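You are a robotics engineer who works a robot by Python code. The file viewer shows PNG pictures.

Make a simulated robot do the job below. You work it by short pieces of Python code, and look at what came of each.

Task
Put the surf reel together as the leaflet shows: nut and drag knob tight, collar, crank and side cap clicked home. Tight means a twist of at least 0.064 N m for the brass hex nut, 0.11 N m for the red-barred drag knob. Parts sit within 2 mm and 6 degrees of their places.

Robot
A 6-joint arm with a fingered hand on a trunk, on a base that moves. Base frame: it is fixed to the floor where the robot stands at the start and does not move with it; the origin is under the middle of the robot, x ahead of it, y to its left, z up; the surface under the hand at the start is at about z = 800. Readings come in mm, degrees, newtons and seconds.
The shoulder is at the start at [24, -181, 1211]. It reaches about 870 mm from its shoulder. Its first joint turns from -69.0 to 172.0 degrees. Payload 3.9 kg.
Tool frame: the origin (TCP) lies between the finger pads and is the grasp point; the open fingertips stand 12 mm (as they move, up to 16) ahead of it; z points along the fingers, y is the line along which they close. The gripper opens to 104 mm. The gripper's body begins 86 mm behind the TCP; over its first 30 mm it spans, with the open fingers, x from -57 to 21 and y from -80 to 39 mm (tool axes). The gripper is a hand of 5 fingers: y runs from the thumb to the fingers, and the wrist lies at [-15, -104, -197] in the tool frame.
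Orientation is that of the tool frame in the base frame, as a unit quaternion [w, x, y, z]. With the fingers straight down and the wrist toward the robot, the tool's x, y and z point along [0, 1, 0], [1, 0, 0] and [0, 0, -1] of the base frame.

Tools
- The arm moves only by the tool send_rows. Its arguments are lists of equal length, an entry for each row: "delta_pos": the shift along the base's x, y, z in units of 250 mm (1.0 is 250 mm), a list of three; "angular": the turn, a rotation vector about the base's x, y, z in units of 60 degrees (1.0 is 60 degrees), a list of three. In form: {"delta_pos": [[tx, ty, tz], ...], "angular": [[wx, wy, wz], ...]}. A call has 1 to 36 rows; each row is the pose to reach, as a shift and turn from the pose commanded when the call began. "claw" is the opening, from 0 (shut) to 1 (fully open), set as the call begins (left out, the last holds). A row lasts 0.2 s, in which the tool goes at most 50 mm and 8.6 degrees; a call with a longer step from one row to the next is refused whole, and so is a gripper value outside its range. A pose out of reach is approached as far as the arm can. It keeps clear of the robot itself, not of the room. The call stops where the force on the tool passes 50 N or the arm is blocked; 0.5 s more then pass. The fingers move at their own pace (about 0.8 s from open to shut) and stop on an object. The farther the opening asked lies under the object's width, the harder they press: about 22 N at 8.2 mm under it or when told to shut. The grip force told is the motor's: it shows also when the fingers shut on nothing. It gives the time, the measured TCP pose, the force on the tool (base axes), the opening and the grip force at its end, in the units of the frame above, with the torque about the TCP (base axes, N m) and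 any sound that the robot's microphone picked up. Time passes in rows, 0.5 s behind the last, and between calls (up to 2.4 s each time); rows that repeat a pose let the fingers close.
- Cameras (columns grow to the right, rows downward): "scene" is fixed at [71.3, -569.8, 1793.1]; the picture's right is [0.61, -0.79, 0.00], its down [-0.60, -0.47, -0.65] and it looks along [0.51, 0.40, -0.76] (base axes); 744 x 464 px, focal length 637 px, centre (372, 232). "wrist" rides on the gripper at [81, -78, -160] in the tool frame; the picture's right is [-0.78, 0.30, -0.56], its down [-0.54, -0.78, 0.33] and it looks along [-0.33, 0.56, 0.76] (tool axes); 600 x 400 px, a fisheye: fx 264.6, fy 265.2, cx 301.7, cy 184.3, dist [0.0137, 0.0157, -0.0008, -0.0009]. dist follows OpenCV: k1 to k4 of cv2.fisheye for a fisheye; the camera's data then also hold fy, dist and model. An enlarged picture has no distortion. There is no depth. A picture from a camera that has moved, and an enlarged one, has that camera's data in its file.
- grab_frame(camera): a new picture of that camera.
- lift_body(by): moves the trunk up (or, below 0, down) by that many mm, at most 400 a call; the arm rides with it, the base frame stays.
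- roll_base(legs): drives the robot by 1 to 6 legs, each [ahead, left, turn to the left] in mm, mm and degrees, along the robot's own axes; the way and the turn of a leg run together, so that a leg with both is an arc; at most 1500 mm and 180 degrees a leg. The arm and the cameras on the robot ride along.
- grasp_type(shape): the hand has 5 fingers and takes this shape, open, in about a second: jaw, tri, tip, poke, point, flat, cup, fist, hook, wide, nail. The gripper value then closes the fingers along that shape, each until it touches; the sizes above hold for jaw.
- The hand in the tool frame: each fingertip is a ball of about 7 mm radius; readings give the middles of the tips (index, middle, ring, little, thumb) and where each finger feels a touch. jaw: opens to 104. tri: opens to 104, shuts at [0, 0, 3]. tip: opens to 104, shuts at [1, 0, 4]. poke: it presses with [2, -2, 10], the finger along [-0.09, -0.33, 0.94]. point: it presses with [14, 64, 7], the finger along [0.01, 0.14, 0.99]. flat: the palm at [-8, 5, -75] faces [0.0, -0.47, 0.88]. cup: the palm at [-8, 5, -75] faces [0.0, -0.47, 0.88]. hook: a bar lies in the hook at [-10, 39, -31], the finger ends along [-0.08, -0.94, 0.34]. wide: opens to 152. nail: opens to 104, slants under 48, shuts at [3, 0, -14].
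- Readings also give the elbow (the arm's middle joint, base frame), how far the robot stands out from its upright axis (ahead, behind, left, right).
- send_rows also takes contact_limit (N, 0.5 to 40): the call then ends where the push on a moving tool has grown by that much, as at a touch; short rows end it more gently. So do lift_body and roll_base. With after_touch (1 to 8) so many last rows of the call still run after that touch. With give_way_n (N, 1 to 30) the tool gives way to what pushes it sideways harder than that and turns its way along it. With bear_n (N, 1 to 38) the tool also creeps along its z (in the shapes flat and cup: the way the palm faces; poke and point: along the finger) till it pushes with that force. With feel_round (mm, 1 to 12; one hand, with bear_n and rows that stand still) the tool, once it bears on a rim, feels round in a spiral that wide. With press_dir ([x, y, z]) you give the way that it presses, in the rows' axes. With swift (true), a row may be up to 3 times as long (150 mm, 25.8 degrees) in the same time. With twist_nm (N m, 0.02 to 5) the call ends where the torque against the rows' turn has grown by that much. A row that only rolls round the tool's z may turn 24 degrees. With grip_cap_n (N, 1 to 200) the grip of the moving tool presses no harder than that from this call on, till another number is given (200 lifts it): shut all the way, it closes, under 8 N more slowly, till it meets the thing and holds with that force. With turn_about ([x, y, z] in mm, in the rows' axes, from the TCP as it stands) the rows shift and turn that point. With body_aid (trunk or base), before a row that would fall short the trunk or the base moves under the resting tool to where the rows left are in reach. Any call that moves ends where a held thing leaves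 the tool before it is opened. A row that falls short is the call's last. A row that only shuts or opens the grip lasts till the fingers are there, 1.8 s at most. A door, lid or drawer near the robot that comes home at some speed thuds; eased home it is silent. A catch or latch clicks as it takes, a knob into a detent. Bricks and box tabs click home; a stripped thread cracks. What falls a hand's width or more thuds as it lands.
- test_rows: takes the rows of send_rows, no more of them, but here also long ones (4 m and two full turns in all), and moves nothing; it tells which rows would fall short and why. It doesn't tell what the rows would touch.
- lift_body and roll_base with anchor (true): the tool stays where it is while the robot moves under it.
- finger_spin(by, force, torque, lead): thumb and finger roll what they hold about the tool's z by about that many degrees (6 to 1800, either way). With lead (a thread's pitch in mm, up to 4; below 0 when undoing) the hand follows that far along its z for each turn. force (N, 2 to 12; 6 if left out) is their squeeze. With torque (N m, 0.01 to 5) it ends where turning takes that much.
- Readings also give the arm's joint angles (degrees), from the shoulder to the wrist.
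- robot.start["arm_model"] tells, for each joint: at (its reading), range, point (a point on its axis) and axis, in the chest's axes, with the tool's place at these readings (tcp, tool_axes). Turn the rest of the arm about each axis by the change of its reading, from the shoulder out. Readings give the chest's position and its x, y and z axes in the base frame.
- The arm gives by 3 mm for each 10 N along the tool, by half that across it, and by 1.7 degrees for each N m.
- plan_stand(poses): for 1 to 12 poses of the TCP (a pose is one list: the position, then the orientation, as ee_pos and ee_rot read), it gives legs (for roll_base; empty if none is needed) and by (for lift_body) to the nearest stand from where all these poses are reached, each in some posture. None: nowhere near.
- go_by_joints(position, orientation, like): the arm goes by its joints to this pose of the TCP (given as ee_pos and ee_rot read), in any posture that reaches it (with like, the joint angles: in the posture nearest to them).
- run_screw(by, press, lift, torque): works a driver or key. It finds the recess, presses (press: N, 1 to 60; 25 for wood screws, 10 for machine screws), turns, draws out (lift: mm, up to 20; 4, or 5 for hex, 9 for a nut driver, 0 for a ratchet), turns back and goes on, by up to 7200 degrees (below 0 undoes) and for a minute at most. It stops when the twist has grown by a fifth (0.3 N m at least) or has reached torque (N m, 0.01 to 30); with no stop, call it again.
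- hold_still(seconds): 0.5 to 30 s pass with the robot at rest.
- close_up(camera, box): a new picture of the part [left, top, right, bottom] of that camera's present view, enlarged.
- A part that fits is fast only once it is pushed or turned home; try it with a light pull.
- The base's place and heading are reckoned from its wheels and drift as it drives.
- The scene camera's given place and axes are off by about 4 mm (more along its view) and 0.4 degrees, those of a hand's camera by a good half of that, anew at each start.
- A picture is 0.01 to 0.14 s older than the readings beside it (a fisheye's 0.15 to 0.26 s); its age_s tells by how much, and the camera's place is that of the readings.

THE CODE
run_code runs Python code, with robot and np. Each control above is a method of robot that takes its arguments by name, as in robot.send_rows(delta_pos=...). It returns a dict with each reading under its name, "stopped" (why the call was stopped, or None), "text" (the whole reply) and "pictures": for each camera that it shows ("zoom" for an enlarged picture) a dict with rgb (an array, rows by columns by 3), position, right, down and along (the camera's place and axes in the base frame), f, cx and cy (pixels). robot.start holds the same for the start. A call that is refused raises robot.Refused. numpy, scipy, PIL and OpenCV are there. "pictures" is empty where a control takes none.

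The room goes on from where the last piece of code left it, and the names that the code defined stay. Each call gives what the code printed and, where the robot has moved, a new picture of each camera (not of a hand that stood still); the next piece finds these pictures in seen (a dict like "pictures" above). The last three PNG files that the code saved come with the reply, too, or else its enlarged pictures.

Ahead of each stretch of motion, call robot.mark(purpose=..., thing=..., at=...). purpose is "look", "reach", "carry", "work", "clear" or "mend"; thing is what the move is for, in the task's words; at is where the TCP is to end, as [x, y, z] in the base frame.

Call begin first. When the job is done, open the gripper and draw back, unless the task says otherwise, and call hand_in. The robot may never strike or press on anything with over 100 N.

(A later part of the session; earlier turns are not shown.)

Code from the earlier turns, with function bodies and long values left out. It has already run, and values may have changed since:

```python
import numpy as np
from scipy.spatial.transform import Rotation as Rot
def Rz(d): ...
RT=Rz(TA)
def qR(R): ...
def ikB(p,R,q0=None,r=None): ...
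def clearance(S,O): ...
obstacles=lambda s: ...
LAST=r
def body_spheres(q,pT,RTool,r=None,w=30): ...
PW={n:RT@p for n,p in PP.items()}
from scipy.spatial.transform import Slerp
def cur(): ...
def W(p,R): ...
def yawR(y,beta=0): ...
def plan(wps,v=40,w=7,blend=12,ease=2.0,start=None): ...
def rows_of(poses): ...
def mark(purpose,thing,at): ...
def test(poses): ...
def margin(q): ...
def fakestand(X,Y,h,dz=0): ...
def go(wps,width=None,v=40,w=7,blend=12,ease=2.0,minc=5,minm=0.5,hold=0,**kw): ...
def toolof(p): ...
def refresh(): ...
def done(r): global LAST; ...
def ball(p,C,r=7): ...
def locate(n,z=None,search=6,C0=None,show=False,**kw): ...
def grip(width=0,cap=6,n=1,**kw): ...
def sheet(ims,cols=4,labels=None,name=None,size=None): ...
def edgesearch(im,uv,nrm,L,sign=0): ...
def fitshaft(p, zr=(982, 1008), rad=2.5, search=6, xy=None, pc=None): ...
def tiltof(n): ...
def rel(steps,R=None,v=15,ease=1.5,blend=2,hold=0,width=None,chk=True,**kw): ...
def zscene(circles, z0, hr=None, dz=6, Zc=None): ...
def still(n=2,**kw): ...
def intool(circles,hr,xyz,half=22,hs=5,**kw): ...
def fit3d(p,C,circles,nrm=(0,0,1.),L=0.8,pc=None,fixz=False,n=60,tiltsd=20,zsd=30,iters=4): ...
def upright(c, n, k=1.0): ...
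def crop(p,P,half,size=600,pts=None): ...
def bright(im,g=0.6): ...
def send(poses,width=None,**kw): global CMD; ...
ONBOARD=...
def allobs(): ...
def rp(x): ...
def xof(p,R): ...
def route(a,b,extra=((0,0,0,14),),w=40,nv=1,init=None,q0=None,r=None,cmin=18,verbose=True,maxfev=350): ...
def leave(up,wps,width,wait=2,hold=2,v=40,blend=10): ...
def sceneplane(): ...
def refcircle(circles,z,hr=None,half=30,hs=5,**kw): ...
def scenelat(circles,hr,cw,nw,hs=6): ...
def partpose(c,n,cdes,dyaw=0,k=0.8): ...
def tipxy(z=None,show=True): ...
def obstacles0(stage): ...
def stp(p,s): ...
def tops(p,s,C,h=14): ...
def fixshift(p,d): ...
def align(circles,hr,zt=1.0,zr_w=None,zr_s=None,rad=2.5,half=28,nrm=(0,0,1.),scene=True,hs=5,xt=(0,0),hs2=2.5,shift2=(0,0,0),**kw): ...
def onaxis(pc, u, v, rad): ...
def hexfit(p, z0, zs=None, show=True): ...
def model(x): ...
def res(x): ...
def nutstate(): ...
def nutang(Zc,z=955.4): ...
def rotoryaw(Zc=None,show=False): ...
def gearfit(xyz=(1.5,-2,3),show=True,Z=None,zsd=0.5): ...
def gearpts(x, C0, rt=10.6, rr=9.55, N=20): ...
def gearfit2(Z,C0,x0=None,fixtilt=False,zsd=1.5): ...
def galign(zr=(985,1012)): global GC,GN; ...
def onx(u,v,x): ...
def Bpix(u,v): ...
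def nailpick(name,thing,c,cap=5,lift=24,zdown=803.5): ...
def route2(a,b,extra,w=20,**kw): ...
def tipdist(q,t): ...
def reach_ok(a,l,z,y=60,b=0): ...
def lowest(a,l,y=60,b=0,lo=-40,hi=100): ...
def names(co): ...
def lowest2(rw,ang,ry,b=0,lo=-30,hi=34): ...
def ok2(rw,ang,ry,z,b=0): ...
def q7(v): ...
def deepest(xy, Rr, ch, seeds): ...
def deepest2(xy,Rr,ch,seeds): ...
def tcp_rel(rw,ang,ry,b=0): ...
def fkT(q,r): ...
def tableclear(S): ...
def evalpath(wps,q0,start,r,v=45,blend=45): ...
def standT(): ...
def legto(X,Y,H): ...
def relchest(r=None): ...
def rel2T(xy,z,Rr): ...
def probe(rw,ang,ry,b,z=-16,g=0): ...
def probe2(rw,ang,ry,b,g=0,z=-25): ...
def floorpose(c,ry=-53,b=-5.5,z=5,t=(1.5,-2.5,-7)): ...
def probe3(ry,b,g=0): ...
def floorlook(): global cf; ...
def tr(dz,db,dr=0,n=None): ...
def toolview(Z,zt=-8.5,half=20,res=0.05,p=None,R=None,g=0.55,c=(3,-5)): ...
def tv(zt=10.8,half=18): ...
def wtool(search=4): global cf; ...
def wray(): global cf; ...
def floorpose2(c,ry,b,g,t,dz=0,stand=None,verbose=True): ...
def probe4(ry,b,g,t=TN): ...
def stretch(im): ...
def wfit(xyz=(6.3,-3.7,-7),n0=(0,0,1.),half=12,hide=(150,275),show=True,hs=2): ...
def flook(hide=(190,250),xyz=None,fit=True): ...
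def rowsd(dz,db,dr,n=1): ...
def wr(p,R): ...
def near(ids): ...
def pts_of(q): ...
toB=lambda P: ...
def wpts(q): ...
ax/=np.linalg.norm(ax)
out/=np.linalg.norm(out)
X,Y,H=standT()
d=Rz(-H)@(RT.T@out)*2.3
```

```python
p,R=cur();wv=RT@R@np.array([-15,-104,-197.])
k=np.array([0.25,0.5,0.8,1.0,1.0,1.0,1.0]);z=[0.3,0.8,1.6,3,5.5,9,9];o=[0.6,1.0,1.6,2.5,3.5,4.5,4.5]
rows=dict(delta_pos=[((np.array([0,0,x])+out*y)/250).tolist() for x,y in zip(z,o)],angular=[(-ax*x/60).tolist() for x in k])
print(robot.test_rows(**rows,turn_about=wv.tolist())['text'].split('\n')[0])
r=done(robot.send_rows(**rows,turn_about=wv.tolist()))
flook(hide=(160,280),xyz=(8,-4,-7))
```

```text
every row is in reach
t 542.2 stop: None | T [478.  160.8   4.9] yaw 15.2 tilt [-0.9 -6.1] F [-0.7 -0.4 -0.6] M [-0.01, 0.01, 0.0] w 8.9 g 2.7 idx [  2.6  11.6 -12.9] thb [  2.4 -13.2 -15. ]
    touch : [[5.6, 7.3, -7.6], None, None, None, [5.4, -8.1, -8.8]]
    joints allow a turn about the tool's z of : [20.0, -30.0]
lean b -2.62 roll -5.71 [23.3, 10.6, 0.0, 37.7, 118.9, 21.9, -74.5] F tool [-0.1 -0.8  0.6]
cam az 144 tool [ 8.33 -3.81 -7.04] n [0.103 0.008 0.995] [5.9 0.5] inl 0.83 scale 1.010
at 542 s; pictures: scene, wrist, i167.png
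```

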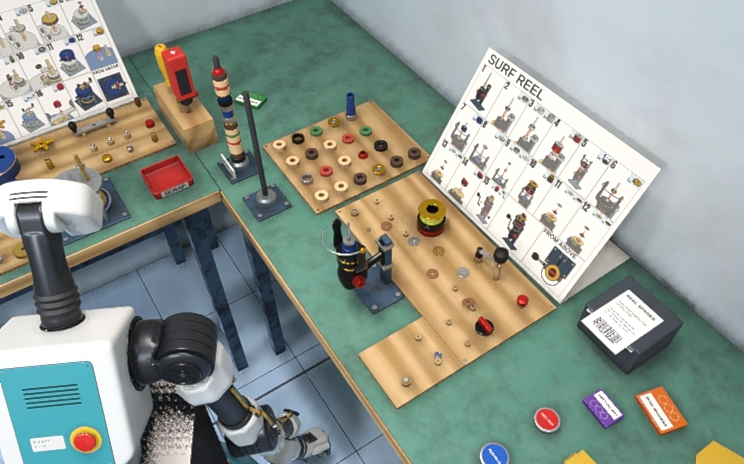

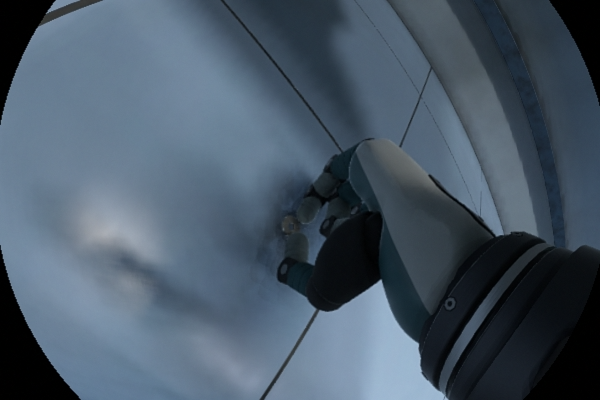

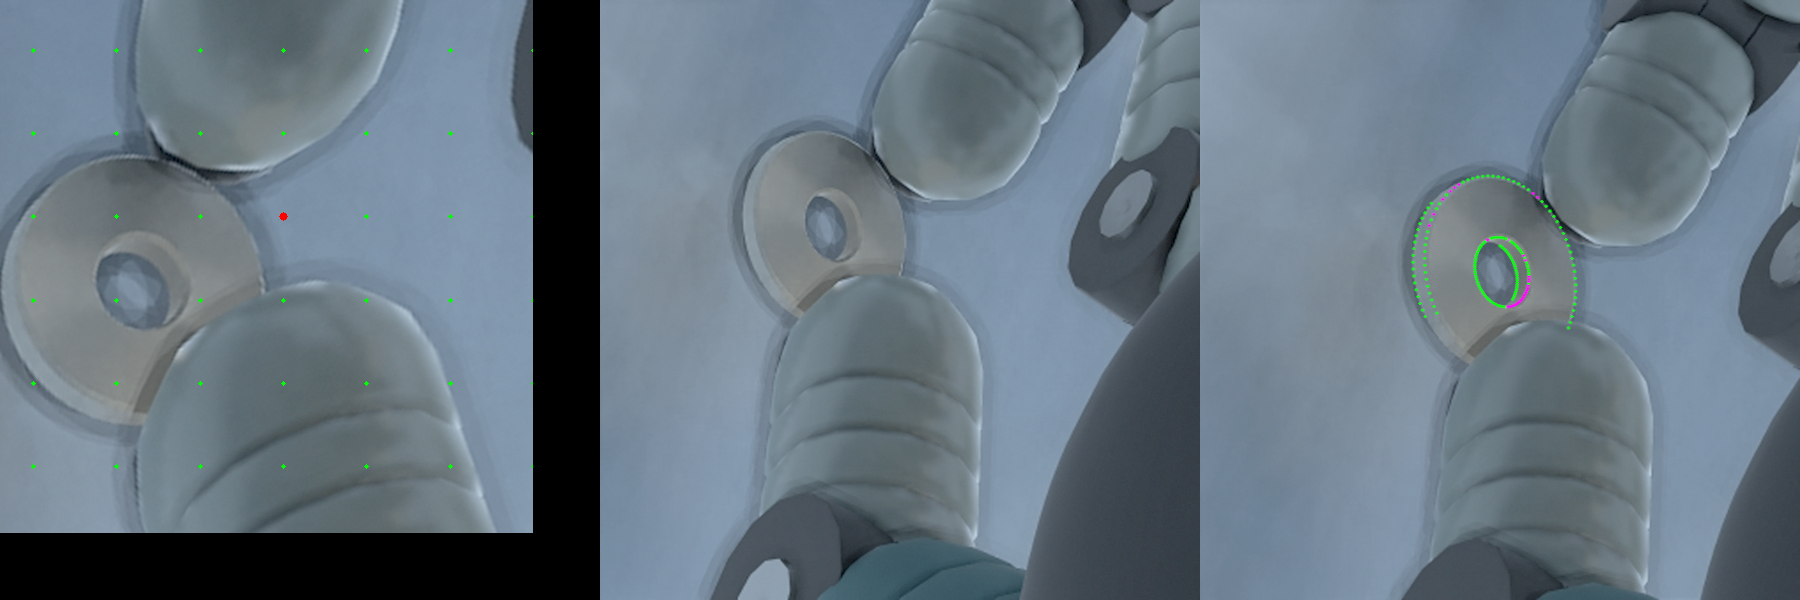

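```python
def held(): return LAST['gripper_width']>6 and not LAST['stopped']
mark('carry','white washer',[385,160,70])
p,R=cur()
ps=plan([W(p+RT.T@out*14+[0,0,68],R)],v=16,ease=2);tx=test(ps);print(tx)
if 'short' not in tx:
    r=send(ps)
    if held():
        leg=legto(-40,82,standT()[2]);print(leg)
        r=done(robot.roll_base(legs=[[float(x) for x in leg]]))
print(standT(),LAST['joint angles'])
o=wfit(xyz=(8.3,-3.8,-7),n0=(0.1,0,1),hide=(190,270),hs=2);sheet([o],1)
q,e=ikB(RT@np.array([376,131,191.]),RT@yawR(30),np.array([-17,16,0,87,-54,-20,96.]));print(q,e)
```

```text
every row is in reach
t 544.6 stop: None | T [492.5 166.1  73.4] yaw 15.0 tilt [-0.9 -6.1] F [-0.2 -0.5  0.3] M [0.01, -0.01, 0.04] w 8.8 g 2.6 idx [  3.8  11.4 -14.8] thb [  2.4 -13.2 -15. ]
    touch : [[5.7, 7.2, -7.5], None, None, None, [5.0, -8.0, -8.2]]
    joints allow a turn about the tool's z of : [80.0, -20.0]
    meas-CMD [-1.   6.4  6.9] meas-target [ 0.8  0.6 -0.1]
(np.float64(-31.878314519171226), np.float64(84.88625740853948), 0.0)
t 546.0 stop: None | T [401.3 173.6  74. ] yaw 15.0 tilt [-0.9 -6.3] F [-0.3  1.4 -0.5] M [0.01, -0.01, 0.03] w 8.8 g 2.8 idx [  3.8  11.4 -14.8] thb [  2.4 -13.2 -15. ]
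    touch : [[6.2, 6.4, -7.5], None, None, None, [6.0, -7.5, -8.5]]
(np.float64(-39.055680538632146), np.float64(84.36464791406593), 63.4) [7.5, 17.3, 0.0, 69.8, 150.5, 33.5, -101.4]
cam az 144 tool [ 8.57 -4.47 -7.  ] n [0.041 0.009 0.999] [2.3 0.5] inl 0.99 scale 0.993
[-18.07994185  16.60892723   0.          86.28797    -58.09770671
 -18.92087084 101.55871379] 0.012371944555070307
at 546 s; pictures: scene, wrist, i168.png
```

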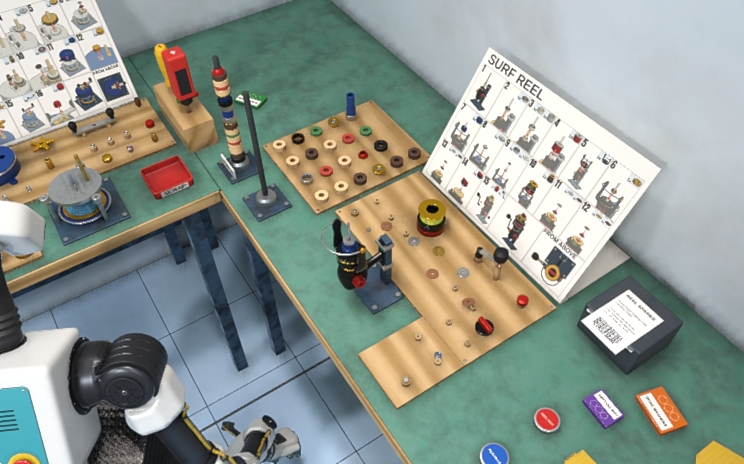

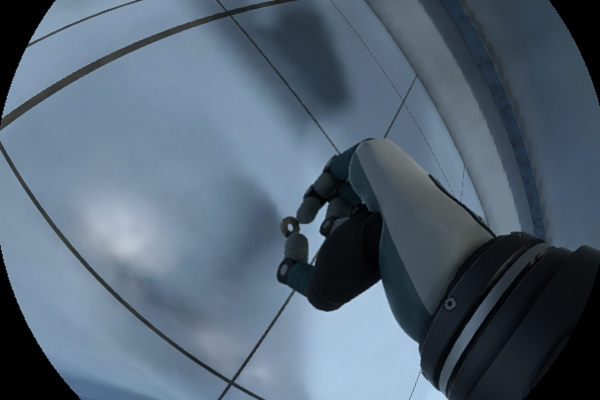

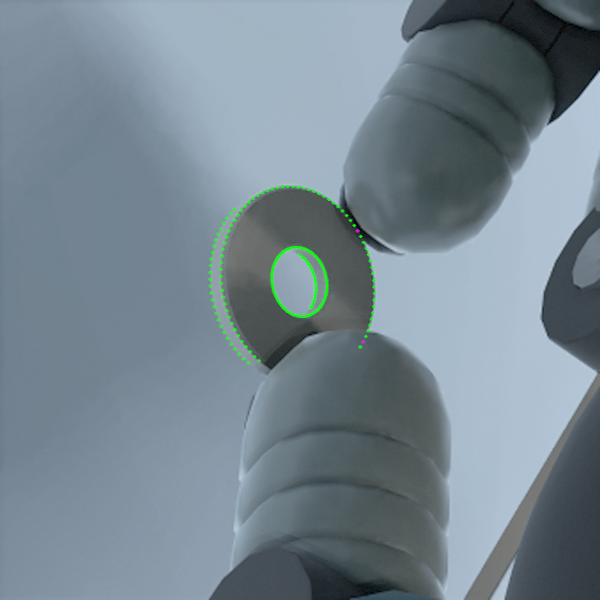

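```python
mark('carry','white washer',[378,130,648])
r=done(robot.go_by_joints(position=(RT@np.array([376,131,191.])).tolist(),orientation=qR(RT@yawR(30)),like=[float(x) for x in q]))
print(LAST['joint angles'])
if held():
    o=wfit(xyz=(8.6,-4.4,-7),n0=(0.05,0,1),hide=(205,285),hs=2)
    r=done(robot.lift_body(by=400));print(LAST['trunk travel left (down, up)'],LAST['joint angles'])
    if held():
        r=done(robot.lift_body(by=LAST['trunk travel left (down, up)'][1]));print(LAST['trunk travel left (down, up)'],LAST['joint angles'])
        o2=wfit(xyz=(8.6,-4.4,-7),n0=(0.05,0,1),hide=(205,285),hs=2);sheet([o,o2],2)
```

```text
Traceback (most recent call last):
  File "code262", line 2, in <module>
    r=done(robot.go_by_joints(position=(RT@np.array([376,131,191.])).tolist(),orientation=qR(RT@yawR(30)),like=[float(x) for x in q]))
           ~~~~~~~~~~~~~~~~~~^^^^^^^^^^^^^^^^^^^^^^^^^^^^^^^^^^^^^^^^^^^^^^^^^^^^^^^^^^^^^^^^^^^^^^^^^^^^^^^^^^^^^^^^^^^^^^^^^^^^^^^^
Refused: it found no way there; nothing moved
at 546 s; pictures: scene, wrist
```

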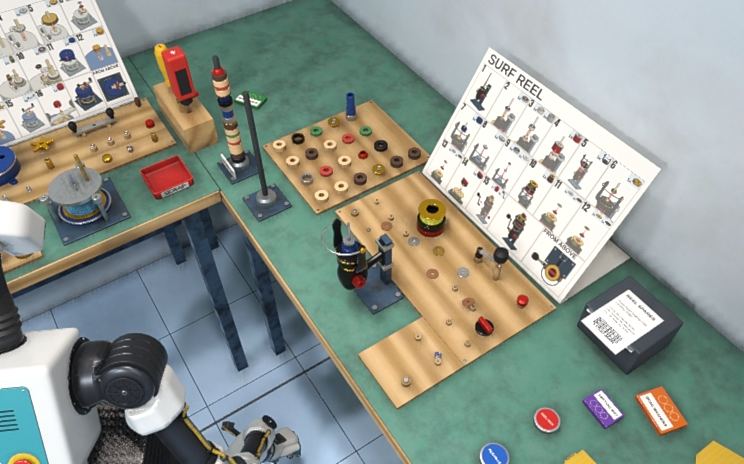

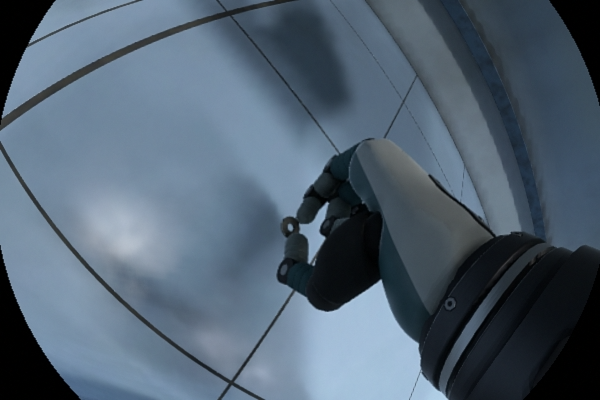

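```python
c_=np.array(LAST['chest position']);C_=np.array(LAST['chest axes']).T;x_,y_,h_=LAST['robot x, y, heading']
qa=np.array(LAST['joint angles'],float)
def jpath(qb,n=21):
    o=[]
    for s in np.linspace(0,1,n):
        q=qa+(qb-qa)*s;B_,Rb=wpts(q);pT,RTl=fkT(q,LAST)
        cam=B_[4]+Rb@[81,-78,-160]
        o.append([np.hypot(*B_[2,:2]),np.hypot(*B_[3,:2]),np.hypot(*B_[4,:2]),np.hypot(*cam[:2]),B_[3,2],pT[2],pT[0],pT[1],np.degrees(np.arccos(-RTl[2,2]))])
    return np.array(o)
print(jpath(q,11).round())
for P,yw in [((376,131,191),30),((400,150,200),30),((420,170,220),30),((420,170,150),15),((440,180,250),30),((400,170,120),15),((430,140,250),15)]:
    qb,e=ikB(RT@np.array(P,float),RT@yawR(yw),np.array([-17,16,0,87,-54,-20,96.]))
    o=jpath(qb);print(P,yw,qb.round(),round(e,1),'min r',o[:,:4].min(0).round(),'min z %.0f max X %.0f tilt %.0f'%(o[:,5].min(),o[:,6].max(),o[:,8].max()))
```

```text
code263:8: RuntimeWarning: invalid value encountered in arccos
  o.append([np.hypot(*B_[2,:2]),np.hypot(*B_[3,:2]),np.hypot(*B_[4,:2]),np.hypot(*cam[:2]),B_[3,2],pT[2],pT[0],pT[1],np.degrees(np.arccos(-RTl[2,2]))])
[[402. 352. 449. 383. 278.  76. 400. 177.   6.]
 [390. 349. 475. 375. 272.  89. 427. 174.   8.]
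 [378. 353. 488. 366. 272. 106. 440. 179.  14.]
 [366. 363. 487. 358. 278. 122. 438. 186.  19.]
 [355. 374. 475. 352. 290. 134. 425. 188.  20.]
 [344. 383. 457. 349. 307. 142. 407. 184.  20.]
 [335. 387. 439. 347. 325. 148. 391. 174.  17.]
 [325. 384. 425. 344. 344. 153. 379. 159.  15.]
 [317. 374. 417. 338. 362. 161. 374. 144.  11.]
 [309. 356. 416. 330. 377. 173. 374. 134.   6.]
 [301. 333. 418. 317. 388. 191. 376. 131.  nan]]
(376, 131, 191) 30 [-18.  17.   0.  86. -58. -19. 102.] 0.0 min r [301. 333. 416. 317.] min z 76 max X 440 tilt nan
(400, 150, 200) 30 [-16.  17.   0.  89. -45. -22.  88.] 0.0 min r [313. 350. 433. 345.] min z 76 max X 440 tilt nan
(420, 170, 220) 30 [-14.  19.   0.  95. -33. -27.  77.] 0.0 min r [328. 351. 445. 361.] min z 76 max X 439 tilt nan
(420, 170, 150) 15 [ -4.  12.   0.  75. -49. -27.  99.] 0.0 min r [318. 351. 442. 368.] min z 76 max X 437 tilt nan
(440, 180, 250) 30 [-16.  24.   0. 102. -25. -33.  73.] 0.0 min r [347. 352. 449. 370.] min z 76 max X 443 tilt nan
(400, 170, 120) 15 [ -1.  10.   0.  66. -62. -24. 112.] 0.0 min r [304. 345. 434. 368.] min z 76 max X 440 tilt nan
(430, 140, 250) 15 [-19.  22.   0. 102. -32. -39.  91.] 0.0 min r [325. 351. 425. 361.] min z 76 max X 433 tilt nan
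at 546 s; pictures: none, as the robot has not moved
```

```python
mark('carry','white washer',[420,170,220])
ok=False
for P,yw in [((420,170,220),30),((440,180,250),30)]:
    qb,e=ikB(RT@np.array(P,float),RT@yawR(yw),np.array([-17,16,0,87,-54,-20,96.]))
    try:
        r=done(robot.go_by_joints(position=(RT@np.array(P,float)).tolist(),orientation=qR(RT@yawR(yw)),like=[float(x) for x in qb]));ok=True;break
    except robot.Refused as ex: print(P,ex)
print(ok,LAST['joint angles'])
if ok:
    o=wfit(xyz=(8.6,-4.4,-7),n0=(0.05,0,1),hide=(205,285),hs=2);sheet([o],1)
```

```text
(420, 170, 220) it found no way there; nothing moved
(440, 180, 250) it found no way there; nothing moved
False [7.5, 17.3, 0.0, 69.8, 150.5, 33.5, -101.4]
at 546 s; pictures: scene, wrist
```

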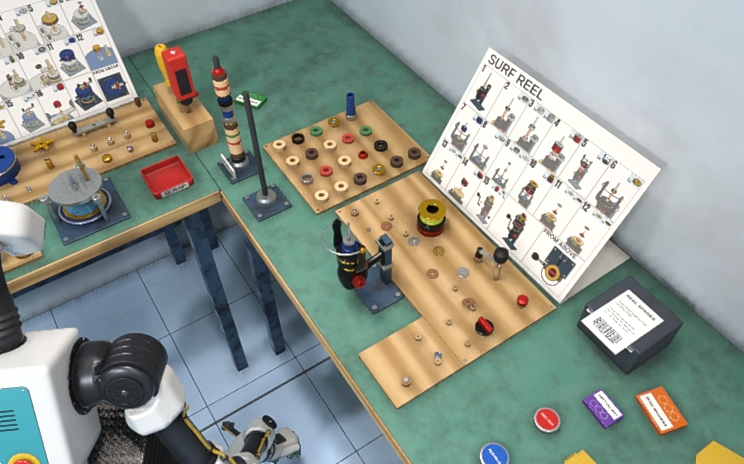

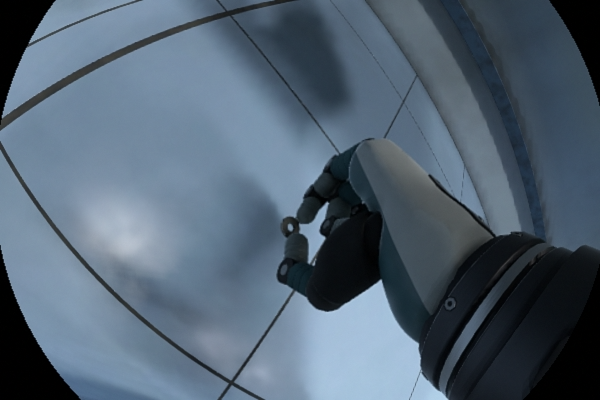

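```python
X,Y,H=standT();p,R=cur();rUp=fakestand(X,Y,H,0)
cD=np.array(LAST['chest position']);CD=np.array(LAST['chest axes']).T;cU=np.array(rUp['chest position']);CU=np.array(rUp['chest axes']).T
sl=Slerp([0,1],Rot.from_matrix([CD,CU]))
def trunk(s): return {'chest position':cD+(cU-cD)*s,'chest axes':sl(s).as_matrix().T}
q=qa.copy()
for s in np.linspace(0,1,6):
    q,e=ikB(RT@(p+[0,0,457*s]),RT@R,q,trunk(s));print(round(s,1),q.round(),round(e,1))
q=np.array([-18,17,0,86,-58,-19,102.])
for P,yw in [((378,130,640),30),((385,170,750),38),((392,210,855),45),((402,240,950),48),((412,270,1047),51)]:
    q,e=ikB(RT@np.array(P,float),RT@yawR(yw),q,rUp);print(P,q.round(),round(e,1))
tx=robot.test_rows(**rows_of([W(np.array([420,170,220.]),yawR(30))]))['text'];print(tx[:600])
```

```text
0.0 [   8.   18.    0.   69.  151.   33. -101.] 0.0
0.2 [   7.   17.    0.   63.  150.   32. -102.] 0.0
0.4 [   6.   15.    0.   56.  149.   30. -102.] 0.0
0.6 [   7.   14.    0.   47.  145.   28. -101.] 0.0
0.8 [ 10.  13.   0.  33. 137.  24. -95.] 0.0
1.0 [  10.   13.    0.   27.  141.   21. -100.] 19.7
(378, 130, 640) [-23.  10.   0.  66. -44. -19.  79.] 0.0
(385, 170, 750) [-29.  13.   0.  99. -14. -39.  43.] 0.0
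(392, 210, 855) [-28.  20.   0. 119.  -2. -58.  33.] 0.0
(402, 240, 950) [-21.  29.   0. 132.   7. -75.  35.] 0.0
(412, 270, 1047) [ -9.  40.   0. 139.  21. -91.  39.] 0.0
would fall short: row 1 (row 1: joint 4 at its end (1 is at the shoulder); short by 25.0 mm and 3.0 degrees; another posture of the arm reaches the last pose; with body_aid the robot looks for a place from which the rows are in reach)
fingertips at the last pose, as now bent (base frame): [[463.0, 27.0, 233.0], [450.0, 13.0, 271.0], [451.0, -4.0, 279.0], [452.0, -16.0, 284.0], [439.0, 23.0, 234.0]]
at 546 s; pictures: scene, wrist
```

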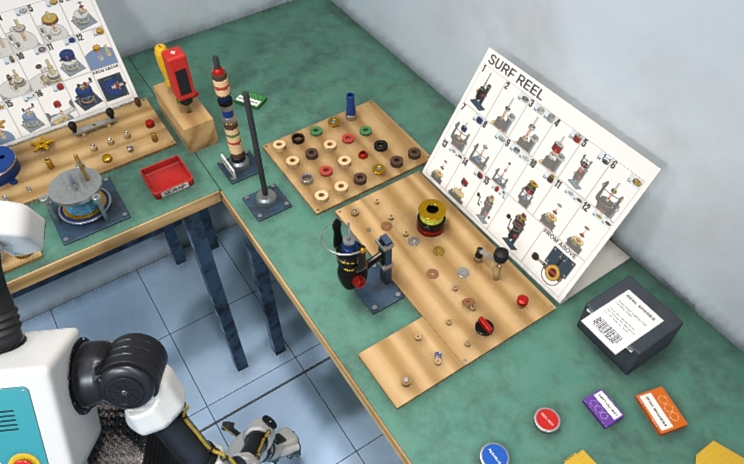

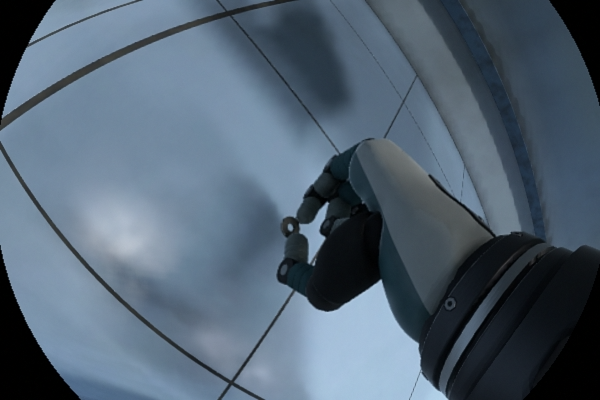

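```python
mark('carry','white washer',[401,173,375])
r=done(robot.lift_body(by=300));print(LAST['trunk travel left (down, up)'],LAST['joint angles'],LAST['chest position'],LAST['chest axes'])
o=wfit(xyz=(8.6,-4.4,-7),n0=(0.05,0,1),hide=(190,270),hs=2);sheet([o],1)
c_=np.array(LAST['chest position']);C_=np.array(LAST['chest axes']).T;x_,y_,h_=LAST['robot x, y, heading']
qa=np.array(LAST['joint angles'],float)
for P,yw in [((378,130,500),30),((390,170,560),35),((385,170,620),38),((390,200,680),42),((370,200,720),45)]:
    qb,e=ikB(RT@np.array(P,float),RT@yawR(yw),np.array([-25,13,0,95,-14,-39,43.]))
    o=jpath(qb);print(P,yw,qb.round(),round(e,1),'min r',o[:,:4].min(0).round(),'min z %.0f max X %.0f tilt %.0f'%(o[:,5].min(),o[:,6].max(),np.nanmax(o[:,8])))
```

```text
t 549.4 stop: None | T [402.9 174.  304.4] yaw 15.0 tilt [-0.9 -6.3] F [-0.3 -0.1  0.1] M [-0.04, 0.01, -0.04] w 8.8 g 2.5 idx [  3.8  11.4 -14.8] thb [  2.4 -13.2 -15. ]
    touch : [[6.0, 6.6, -7.6], None, None, None, [6.2, -8.2, -8.8]]
    out of reach, approached as far as the arm can : row 1
[-230.0, 227.0] [13.5, 12.2, 0.0, 29.1, 130.4, 22.4, -88.5] [-1.6, 94.5, 1123.9] [[0.7103, 0.6906, -0.1361], [-0.6968, 0.7172, 0.0027], [0.0994, 0.0929, 0.9907]]
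cam az 144 tool [ 8.57 -4.42 -7.  ] n [0.043 0.009 0.999] [2.5 0.5] inl 0.98 scale 0.994
(378, 130, 500) 30 [-31.  14.   0.  96. -27. -32.  65.] 0.0 min r [283. 335. 405. 318.] min z 305 max X 415 tilt 17
(390, 170, 560) 35 [-30.  17.   0. 110. -15. -44.  51.] 0.0 min r [299. 352. 422. 336.] min z 305 max X 420 tilt 20
(385, 170, 620) 38 [-35.  24.   0. 123. -11. -51.  51.] 0.0 min r [297. 351. 423. 329.] min z 305 max X 430 tilt 22
(390, 200, 680) 42 [-33.  31.   0. 133.  -4. -62.  50.] 0.0 min r [309. 352. 442. 340.] min z 305 max X 447 tilt 25
(370, 200, 720) 45 [-36.  36.   0. 142.  -3. -67.  52.] 0.0 min r [293. 347. 425. 319.] min z 305 max X 454 tilt 25
at 549 s; pictures: scene, wrist, i169.png
```

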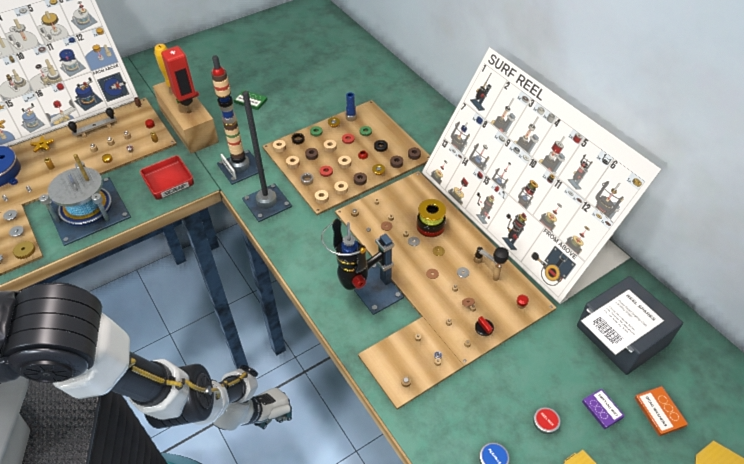

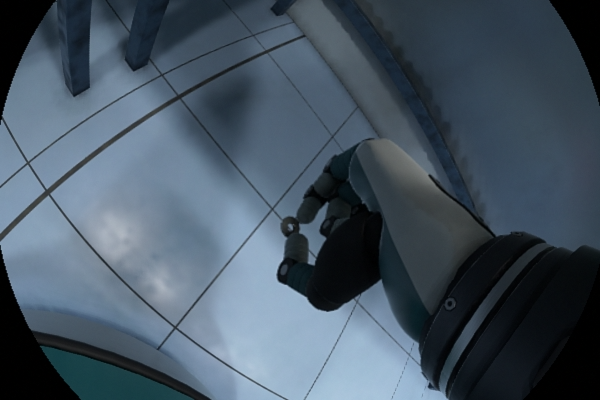

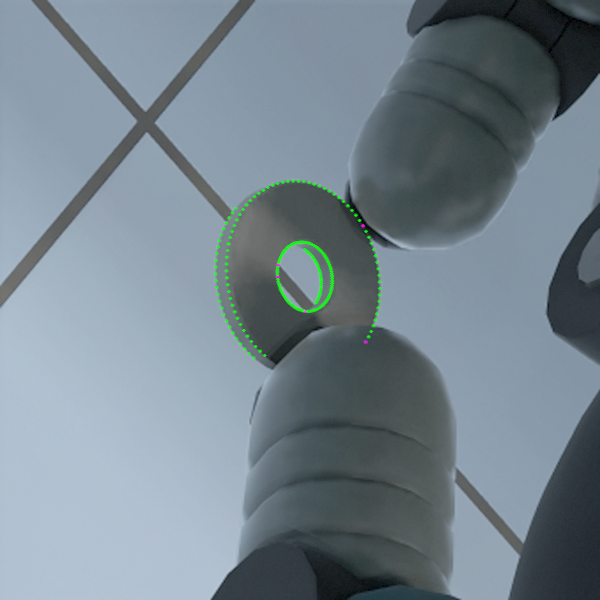

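```python
mark('carry','white washer',[390,170,560])
ok=False
for P,yw in [((390,170,560),35),((378,130,500),30),((385,170,620),38)]:
    qb,e=ikB(RT@np.array(P,float),RT@yawR(yw),np.array([-25,13,0,95,-14,-39,43.]))
    try:
        r=done(robot.go_by_joints(position=(RT@np.array(P,float)).tolist(),orientation=qR(RT@yawR(yw)),like=[float(x) for x in qb]));ok=True;break
    except robot.Refused as ex: print(P,ex)
print(ok,LAST['joint angles'],LAST['trunk travel left (down, up)'])
if ok:
    o=wfit(xyz=(8.6,-4.4,-7),n0=(0.05,0,1),hide=(205,285),hs=2);sheet([o],1)
```

```text
(390, 170, 560) it found no way there; nothing moved
(378, 130, 500) it found no way there; nothing moved
(385, 170, 620) it found no way there; nothing moved
False [13.5, 12.2, 0.0, 29.1, 130.4, 22.4, -88.5] [-230.0, 227.0]
at 549 s; pictures: scene, wrist
```

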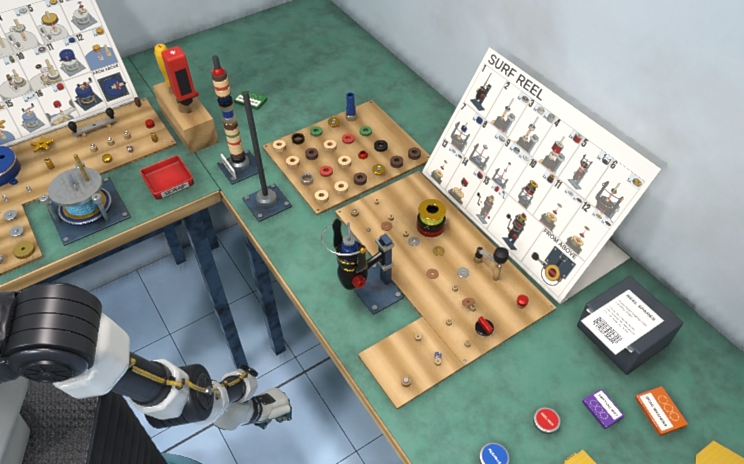

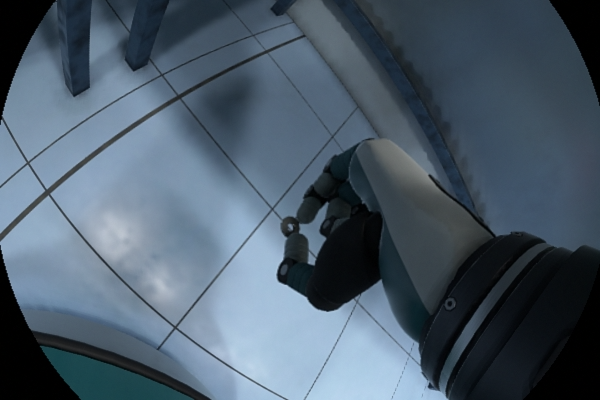

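```python
def detJ(q):
    P,A,tcp,Rt=pts_of(q);J=np.array([np.r_[np.cross(A[i]/np.linalg.norm(A[i]),tcp-P[i])/300,A[i]/np.linalg.norm(A[i])] for i in (0,1,3,4,5,6)]).T
    return np.linalg.det(J)
print(detJ(qa),detJ(np.array([-30,17,0,110,-15,-44,51.])))
for q4 in (29,50,70):
  for q5 in (150,120,90,60,30,0,-30):
    print(q4,q5,[round(detJ(np.array([5,14,0,q4,q5,q6,-60.])),2) for q6 in (30,20,10,0,-10,-20,-30)])
```

```text
0.20795377000438642 -0.5303376166776584
29 150 [np.float64(0.3), np.float64(0.22), np.float64(0.14), np.float64(0.05), np.float64(-0.04), np.float64(-0.13), np.float64(-0.21)]
29 120 [np.float64(0.22), np.float64(0.17), np.float64(0.11), np.float64(0.05), np.float64(-0.01), np.float64(-0.07), np.float64(-0.13)]
29 90 [np.float64(0.14), np.float64(0.1), np.float64(0.05), np.float64(-0.0), np.float64(-0.05), np.float64(-0.1), np.float64(-0.14)]
29 60 [np.float64(0.12), np.float64(0.06), np.float64(0.0), np.float64(-0.05), np.float64(-0.11), np.float64(-0.16), np.float64(-0.21)]
29 30 [np.float64(0.18), np.float64(0.11), np.float64(0.03), np.float64(-0.05), np.float64(-0.13), np.float64(-0.21), np.float64(-0.28)]
29 0 [np.float64(0.33), np.float64(0.23), np.float64(0.11), np.float64(-0.0), np.float64(-0.12), np.float64(-0.23), np.float64(-0.34)]
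29 -30 [np.float64(0.48), np.float64(0.35), np.float64(0.2), np.float64(0.05), np.float64(-0.1), np.float64(-0.25), np.float64(-0.39)]
50 150 [np.float64(0.65), np.float64(0.47), np.float64(0.28), np.float64(0.08), np.float64(-0.12), np.float64(-0.32), np.float64(-0.51)]
50 120 [np.float64(0.59), np.float64(0.43), np.float64(0.26), np.float64(0.08), np.float64(-0.1), np.float64(-0.28), np.float64(-0.45)]
50 90 [np.float64(0.49), np.float64(0.33), np.float64(0.17), np.float64(-0.0), np.float64(-0.17), np.float64(-0.33), np.float64(-0.49)]
50 60 [np.float64(0.42), np.float64(0.26), np.float64(0.09), np.float64(-0.09), np.float64(-0.26), np.float64(-0.42), np.float64(-0.57)]
50 30 [np.float64(0.46), np.float64(0.29), np.float64(0.1), np.float64(-0.09), np.float64(-0.27), np.float64(-0.45), np.float64(-0.62)]
50 0 [np.float64(0.6), np.float64(0.41), np.float64(0.21), np.float64(-0.0), np.float64(-0.22), np.float64(-0.42), np.float64(-0.61)]
50 -30 [np.float64(0.75), np.float64(0.54), np.float64(0.32), np.float64(0.08), np.float64(-0.16), np.float64(-0.39), np.float64(-0.61)]
70 150 [np.float64(0.8), np.float64(0.58), np.float64(0.35), np.float64(0.1), np.float64(-0.15), np.float64(-0.39), np.float64(-0.62)]
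70 120 [np.float64(0.76), np.float64(0.56), np.float64(0.34), np.float64(0.1), np.float64(-0.13), np.float64(-0.36), np.float64(-0.58)]
70 90 [np.float64(0.65), np.float64(0.44), np.float64(0.23), np.float64(-0.0), np.float64(-0.23), np.float64(-0.44), np.float64(-0.65)]
70 60 [np.float64(0.55), np.float64(0.34), np.float64(0.12), np.float64(-0.11), np.float64(-0.33), np.float64(-0.54), np.float64(-0.74)]
70 30 [np.float64(0.57), np.float64(0.35), np.float64(0.12), np.float64(-0.11), np.float64(-0.34), np.float64(-0.56), np.float64(-0.76)]
70 0 [np.float64(0.69), np.float64(0.47), np.float64(0.24), np.float64(-0.01), np.float64(-0.25), np.float64(-0.48), np.float64(-0.7)]
70 -30 [np.float64(0.82), np.float64(0.6), np.float64(0.35), np.float64(0.1), np.float64(-0.16), np.float64(-0.41), np.float64(-0.65)]
at 549 s; pictures: none, as the robot has not moved
```

```python
def jrows(qs,n):
    qs=np.array(qs,float);S=np.r_[0,np.cumsum(np.abs(np.diff(qs,axis=0)).max(1))];s=np.linspace(0,S[-1],n+1)[1:]
    Q=np.stack([np.interp(s,S,qs[:,k]) for k in range(7)],1)
    p,R=cur();p0,R0_=fkT(qs[0],LAST);dR=R@R0_.T
    out_=[]
    for q in Q:
        pp,RR=fkT(q,LAST);out_.append((pp+(p-p0),dR@RR))
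    return out_,Q
qb,e=ikB(RT@np.array([390,170,560.]),RT@yawR(35),np.array([-25,13,0,95,-14,-39,43.]))
for n in (16,24,34):
    ps,Q=jrows([qa,qb],n);print(n,robot.test_rows(**rows_of(ps))['text'].split('\n')[0])
for (pp,RR),q in list(zip(ps,Q))[::3]: print(pp.round(),q.round(),np.degrees(np.arccos(min(1,-RR[2,2]))).round())
```

```text
16 every row is in reach
24 every row is in reach
34 every row is in reach
[409. 182. 308.] [ 12.  12.   0.  31. 126.  20. -84.] 3.0
[421. 204. 323.] [  8.  13.   0.  39. 113.  15. -72.] 6.0
[422. 223. 341.] [  5.  13.   0.  46. 100.   9. -60.] 12.0
[414. 236. 359.] [  1.  14.   0.  53.  88.   3. -47.] 17.0
[402. 243. 378.] [ -3.  14.   0.  60.  75.  -3. -35.] 20.0
[388. 241. 396.] [ -7.  15.   0.  67.  62.  -9. -23.] 21.0
[376. 234. 414.] [-11.  15.   0.  74.  49. -15. -11.] 20.0
[368. 222. 433.] [-15.  15.   0.  81.  36. -20.   2.] 18.0
[367. 208. 455.] [-18.  16.   0.  89.  23. -26.  14.] 15.0
[371. 194. 483.] [-22.  16.   0.  96.  11. -32.  26.] 11.0
[380. 181. 517.] [-26.  17.   0. 103.  -2. -38.  39.] 6.0
[392. 170. 559.] [-30.  17.   0. 110. -15. -44.  51.] 0.0
at 549 s; pictures: scene, wrist
```

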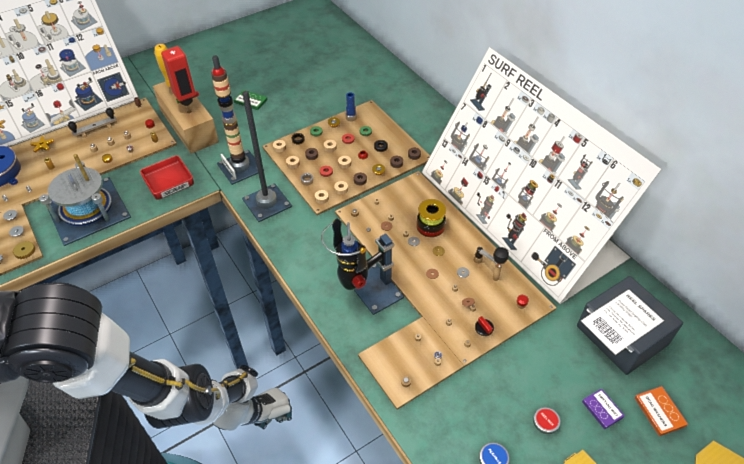

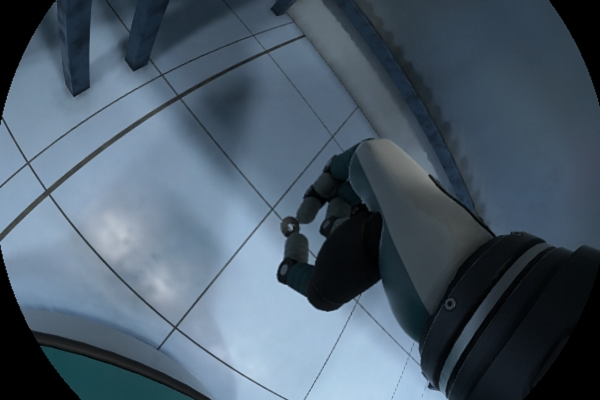

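```python
qc,e=ikB(RT@np.array([388,195,660.]),RT@yawR(42),qb);print(qc.round(),e)
qd,e=ikB(RT@np.array([388,195,660.]),RT@yawR(42),np.array([-10,30,0,125,170,55,-130.]));print(qd.round(),e)
for n in (18,26,34):
    ps,Q=jrows([qa,qb,qc],n);print(n,robot.test_rows(**rows_of(ps))['text'].split('\n')[0])
ps2=plan([W(np.array([388,195,660.]),yawR(42))],v=30);print(robot.test_rows(**rows_of(ps2))['text'].split('\n')[0])
```

```text
[-33.  28.   0. 130.  -5. -58.  47.] 0.011209670085557922
[ -33.   71.    0.  129.  191.   56. -101.] 0.0010731938111176833
18 every row is in reach
26 every row is in reach
34 every row is in reach
would fall short: row 5, 6, 7, 8, 9, 10, 11, 12, 13, 14 (row 5: joint 4 at its end (1 is at the shoulder); short by 11.0 mm and 1.0 degrees; another posture of the arm reaches the last pose; with body_aid the robot looks for a place from which the rows are in reach)
at 549 s; pictures: scene, wrist
```

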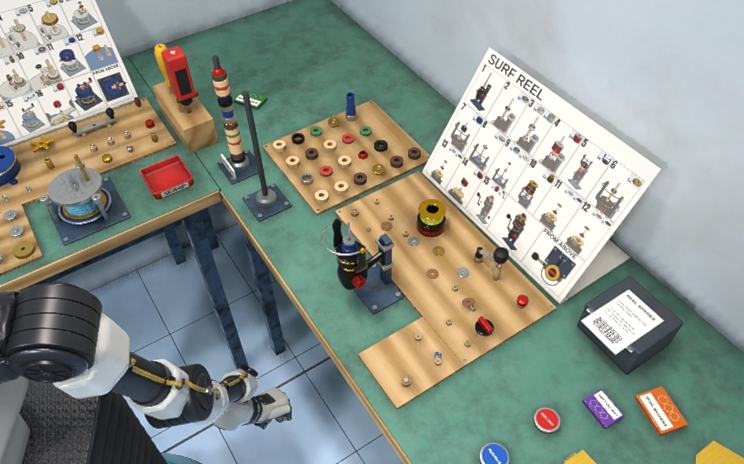

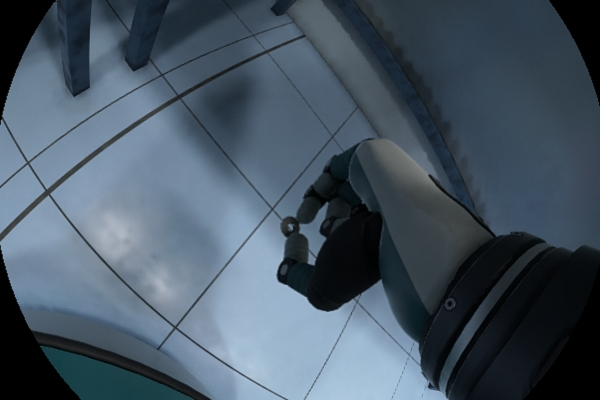

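```python
ps,Q=jrows([qa,qb,qc],26)
print(min(tableclear(body_spheres(q,pp,RR,LAST,w=10)) for (pp,RR),q in zip(ps,Q)),[round(margin(q)) for q in Q[::4]])
mark('carry','white washer',[388,195,887])
r=send(ps);print(LAST['joint angles'])
if held() and LAST['joint angles'][5]<-30:
    r=done(robot.lift_body(by=LAST['trunk travel left (down, up)'][1]));print(LAST['trunk travel left (down, up)'],LAST['joint angles'])
o=wfit(xyz=(8.6,-4.4,-7),n0=(0.05,0,1),hide=(215,295),hs=2);sheet([o],1)
```

```text
33.66476932620476 [22, 16, 13, 13, 13, 14, 21]
t 555.7 stop: None | T [389.3 195.8 658.3] yaw 41.9 tilt [-0.2  0.3] F [-0.   0.4  0.5] M [-0.02, 0.01, -0.01] w 8.7 g 2.6 idx [  3.8  11.4 -14.8] thb [  2.4 -13.2 -15. ]
    touch : [[6.5, 7.3, -6.9], None, None, None, [6.3, -8.5, -8.2]]
    joints allow a turn about the tool's z of : [50.0, -130.0]
    meas-CMD [-92.3  16.  236.8] meas-target [-0.7  0.7 -0.6]
[-31.8, 26.7, 0.0, 129.8, -5.3, -59.1, 45.9]
t 559.0 stop: None | T [390.2 195.3 884.8] yaw 41.8 tilt [-0.1  0.5] F [ 0.6  0.  -1.2] M [0.02, -0.01, 0.0] w 8.7 g 1.6 idx [  3.8  11.4 -14.8] thb [  2.4 -13.2 -15. ]
    touch : [[6.3, 7.1, -7.3], None, None, None, [6.6, -8.3, -7.8]]
[-457.0, 0.0] [-31.0, 22.7, 0.0, 125.2, -3.1, -61.8, 39.6]
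cam az 179 tool [ 8.76 -4.18 -7.  ] n [ 0.06  -0.054  0.997] [ 3.5 -3.1] inl 0.93 scale 0.981
at 559 s; pictures: scene, wrist, i170.png
```

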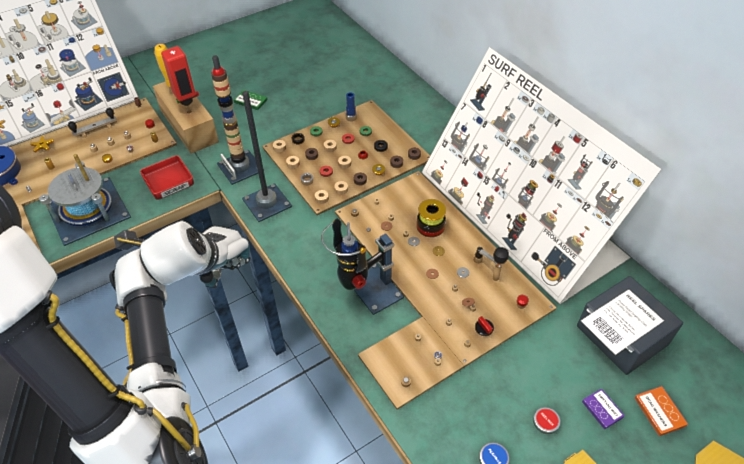

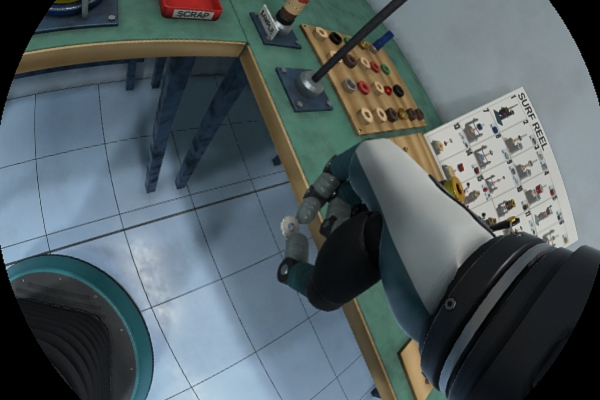

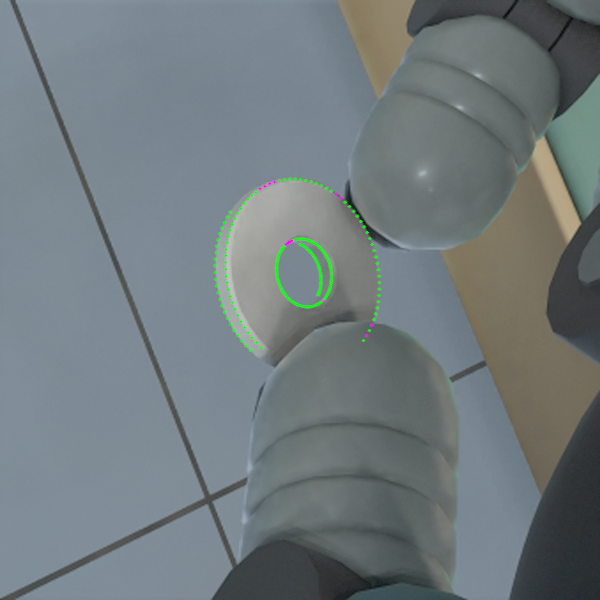

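```python
print({k:(RT.T@v).round(1) for k,v in PW.items()});print(ONBOARD)
X,Y,H=standT()
def arcleg(X1,Y1,H1):
    X,Y,H=standT();d=Rz(-H)@np.array([X1-X,Y1-Y,0]);th=np.radians(H1-H)
    V=np.array([[np.sin(th),-(1-np.cos(th))],[1-np.cos(th),np.sin(th)]])/th if abs(th)>1e-4 else np.eye(2)
    a=np.linalg.solve(V,d[:2]);return [float(a[0]),float(a[1]),float(H1-H)]
def arcpose(leg,s):
    X,Y,H=standT();th=np.radians(leg[2]*s)+1e-9;V=np.array([[np.sin(th),-(1-np.cos(th))],[1-np.cos(th),np.sin(th)]])/th
    d=Rz(H)@np.r_[V@(np.array(leg[:2])*s),0];return X+d[0],Y+d[1],H+leg[2]*s
leg=arcleg(100,117,34.4);print(leg)
for rel_,yw in [((200,-420,885),60),((220,-430,880),65),((180,-450,880),60)]:
    P=Rz(H)@np.array(rel_,float)+[X,Y,0];q,e=ikB(RT@P,RT@yawR(yw),np.array(LAST['joint angles']));o=[]
    for s in np.linspace(0,1,7):
        x,y,h=arcpose(leg,s);rr=fakestand(x,y,h);pp,RR=fkT(q,rr);S=body_spheres(q,pp,RR,rr,w=10)
        o.append((round(tableclear(S)),round(clearance(S,obstacles(8))[0])))
    print(rel_,P.round(),q.round(),round(e,1),round(margin(q)),o,pp.round())
```

```text
{'shaft': array([ 582.9,   74.2, 1018.3]), 'bear': array([695.6, 250.8, 820. ]), 'sleeve': array([692.9, 181.2, 817. ]), 'pin': array([697.6, 199.4, 810. ]), 'clutch': array([696.8, 144.7, 816.9]), 'w1': array([732. , 186.5, 808. ]), 'w2': array([755.5, 123. , 808. ]), 'w4': array([739.5,  37.9, 807.6]), 'nut': array([702. ,  93.9, 814.3]), 'w3': array([782.3,  76.3, 807.8]), 'w5': array([790.5,   8.5, 807.9]), 'w6': array([752.4, -51.1, 813.8]), 'collar': array([578.7, -73.9, 833.7]), 'blue': array([701.5, -25.6, 819.6]), 'gear': array([697.4, -65.4, 820.5]), 'cap': array([ 832.6, -106.6,  825.1]), 'rotor': array([840.4, 232.2, 831.2]), 'spool': array([807. , 136.8, 859.5]), 'hub': array([832.7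,  17.4, 841.8]), 'white': array([ 691.3, -107.1,  808.1]), 'bb': array([ 642., -107.,  813.]), 'knob': array([ 738., -111.,  832.])}
{'spool': [array([808., 136., 830.,  31.]), array([808., 136., 838.,  31.])], 'crank': [array([834.,  16., 815.,   9.]), array([834. ,  16. , 826.5,   9. ]), array([834.,  16., 838.,   9.]), array([834., -48., 815.,  15.]), array([834., -48., 835.,  15.]), array([834., -48., 855.,  15.]), array([834., -48., 875.,  15.]), array([834.,  16., 838.,   6.]), array([834.,   0., 841.,   6.]), array([834., -16., 844.,   6.]), array([834., -32., 847.,   6.]), array([834., -48., 850.,   6.])], 'knob': [array([ 741., -112.,  818.,   19.])]}
[117.20191998488126, -84.31752728006637, -29.0]
(200, -420, 885) [426.  75. 885.] [-74.  84.   0. 109. -72. -24. 157.] 115.1 -8 [(117, 120), (104, 96), (96, 81), (92, 75), (89, 81), (87, 89), (86, 101)] [461. -49. 867.]
(220, -430, 880) [444.  89. 880.] [-67.  80.   0. 102. -59. -16. 136.] 32.7 -1 [(83, 64), (76, 41), (73, 29), (73, 32), (73, 48), (73, 64), (73, 95)] [523. -90. 855.]
(180, -450, 880) [444.  44. 880.] [-80.  85.   0. 104. -79. -27. 166.] 117.1 -14 [(94, 116), (84, 105), (76, 102), (72, 105), (70, 116), (67, 125), (66, 141)] [449. -95. 846.]
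at 559 s; pictures: none, as the robot has not moved
```

```python
mark('carry','white washer',[585,66,1045])
X,Y,H=standT();leg=arcleg(100,117,34.4)
# hand pose that ends over the shaft after the drive
Rend=yawR(22);Pend=np.array([581,74.5,1052])-Rend@[8.7,-4.3,-7]
relp=Rz(-34.4)@(Pend-[100,117,0]);Pnow=Rz(H)@relp+[X,Y,0];Rnow=Rz(H-34.4)@Rend;print(Pnow,Pend)
q,e=ikB(RT@Pnow,RT@Rnow,np.array(LAST['joint angles']));o=[]
for s in np.linspace(0,1,9):
    x,y,h=arcpose(leg,s);rr=fakestand(x,y,h);pp,RR=fkT(q,rr);S=body_spheres(q,pp,RR,rr,w=10)
    o.append((round(tableclear(S)),round(clearance(S,obstacles(8))[0])))
print(q.round(),e,margin(q),o)
r=go([W(Pnow,Rnow)],v=35)
if held() and min(x[1] for x in o)>10:
    r=done(robot.roll_base(legs=[leg]));print(standT(),LAST['joint angles'])
    o=wfit(xyz=(8.7,-4.3,-7),n0=(0.05,-0.03,1),hide=(195,275),hs=2);sheet([o],1)
```

```text
[ 411.67533321  278.34787282 1045.        ] [ 588.24596794   68.04430882 1045.        ]
[ -6.  33.   0. 137.  17. -93.  33.] 0.005552478535792104 6.673855005195321 [(266, 132), (261, 126), (259, 128), (259, 117), (258, 94), (257, 75), (256, 59), (255, 51), (255, 49)]
check: rows 8 margin 7 clearance 123 ('rotor', 11) step 5 q [ -6.  33.   0. 137.  17. -93.  33.]
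t 561.6 stop: None | T [ 410.2  275.7 1044.9] yaw 50.9 tilt [-0.2  0. ] F [ 0.3 -0.2  0.6] M [0.01, -0.02, 0.01] w 8.7 g 2.3 idx [  3.8  11.4 -14.8] thb [  2.4 -13.2 -15. ]
    touch : [[6.0, 7.3, -7.5], None, None, None, [6.0, -8.0, -8.0]]
    joints allow a turn about the tool's z of : [70.0, -20.0]
    meas-CMD [-92.7  13.4 463.3] meas-target [-1.5 -2.7 -0.1]
t 563.9 stop: None | T [ 585.5   71.5 1044.1] yaw 22.5 tilt [-0.2  0.1] F [ 0.5  0.4 -0.7] M [0.05, 0.02, 0.0] w 8.7 g 2.3 idx [  3.8  11.4 -14.8] thb [  2.4 -13.2 -15. ]
    touch : [[5.5, 6.7, -7.0], None, None, None, [5.7, -7.8, -8.6]]
(np.float64(99.45399472762124), np.float64(114.97248772083816), 34.8) [-4.7, 30.8, 0.0, 137.8, 15.9, -95.1, 31.8]
cam az 159 tool [ 8.78 -3.98 -7.  ] n [ 0.055 -0.069  0.996] [ 3.2 -4. ] inl 0.96 scale 0.989
at 564 s; pictures: scene, wrist, i171.png
```

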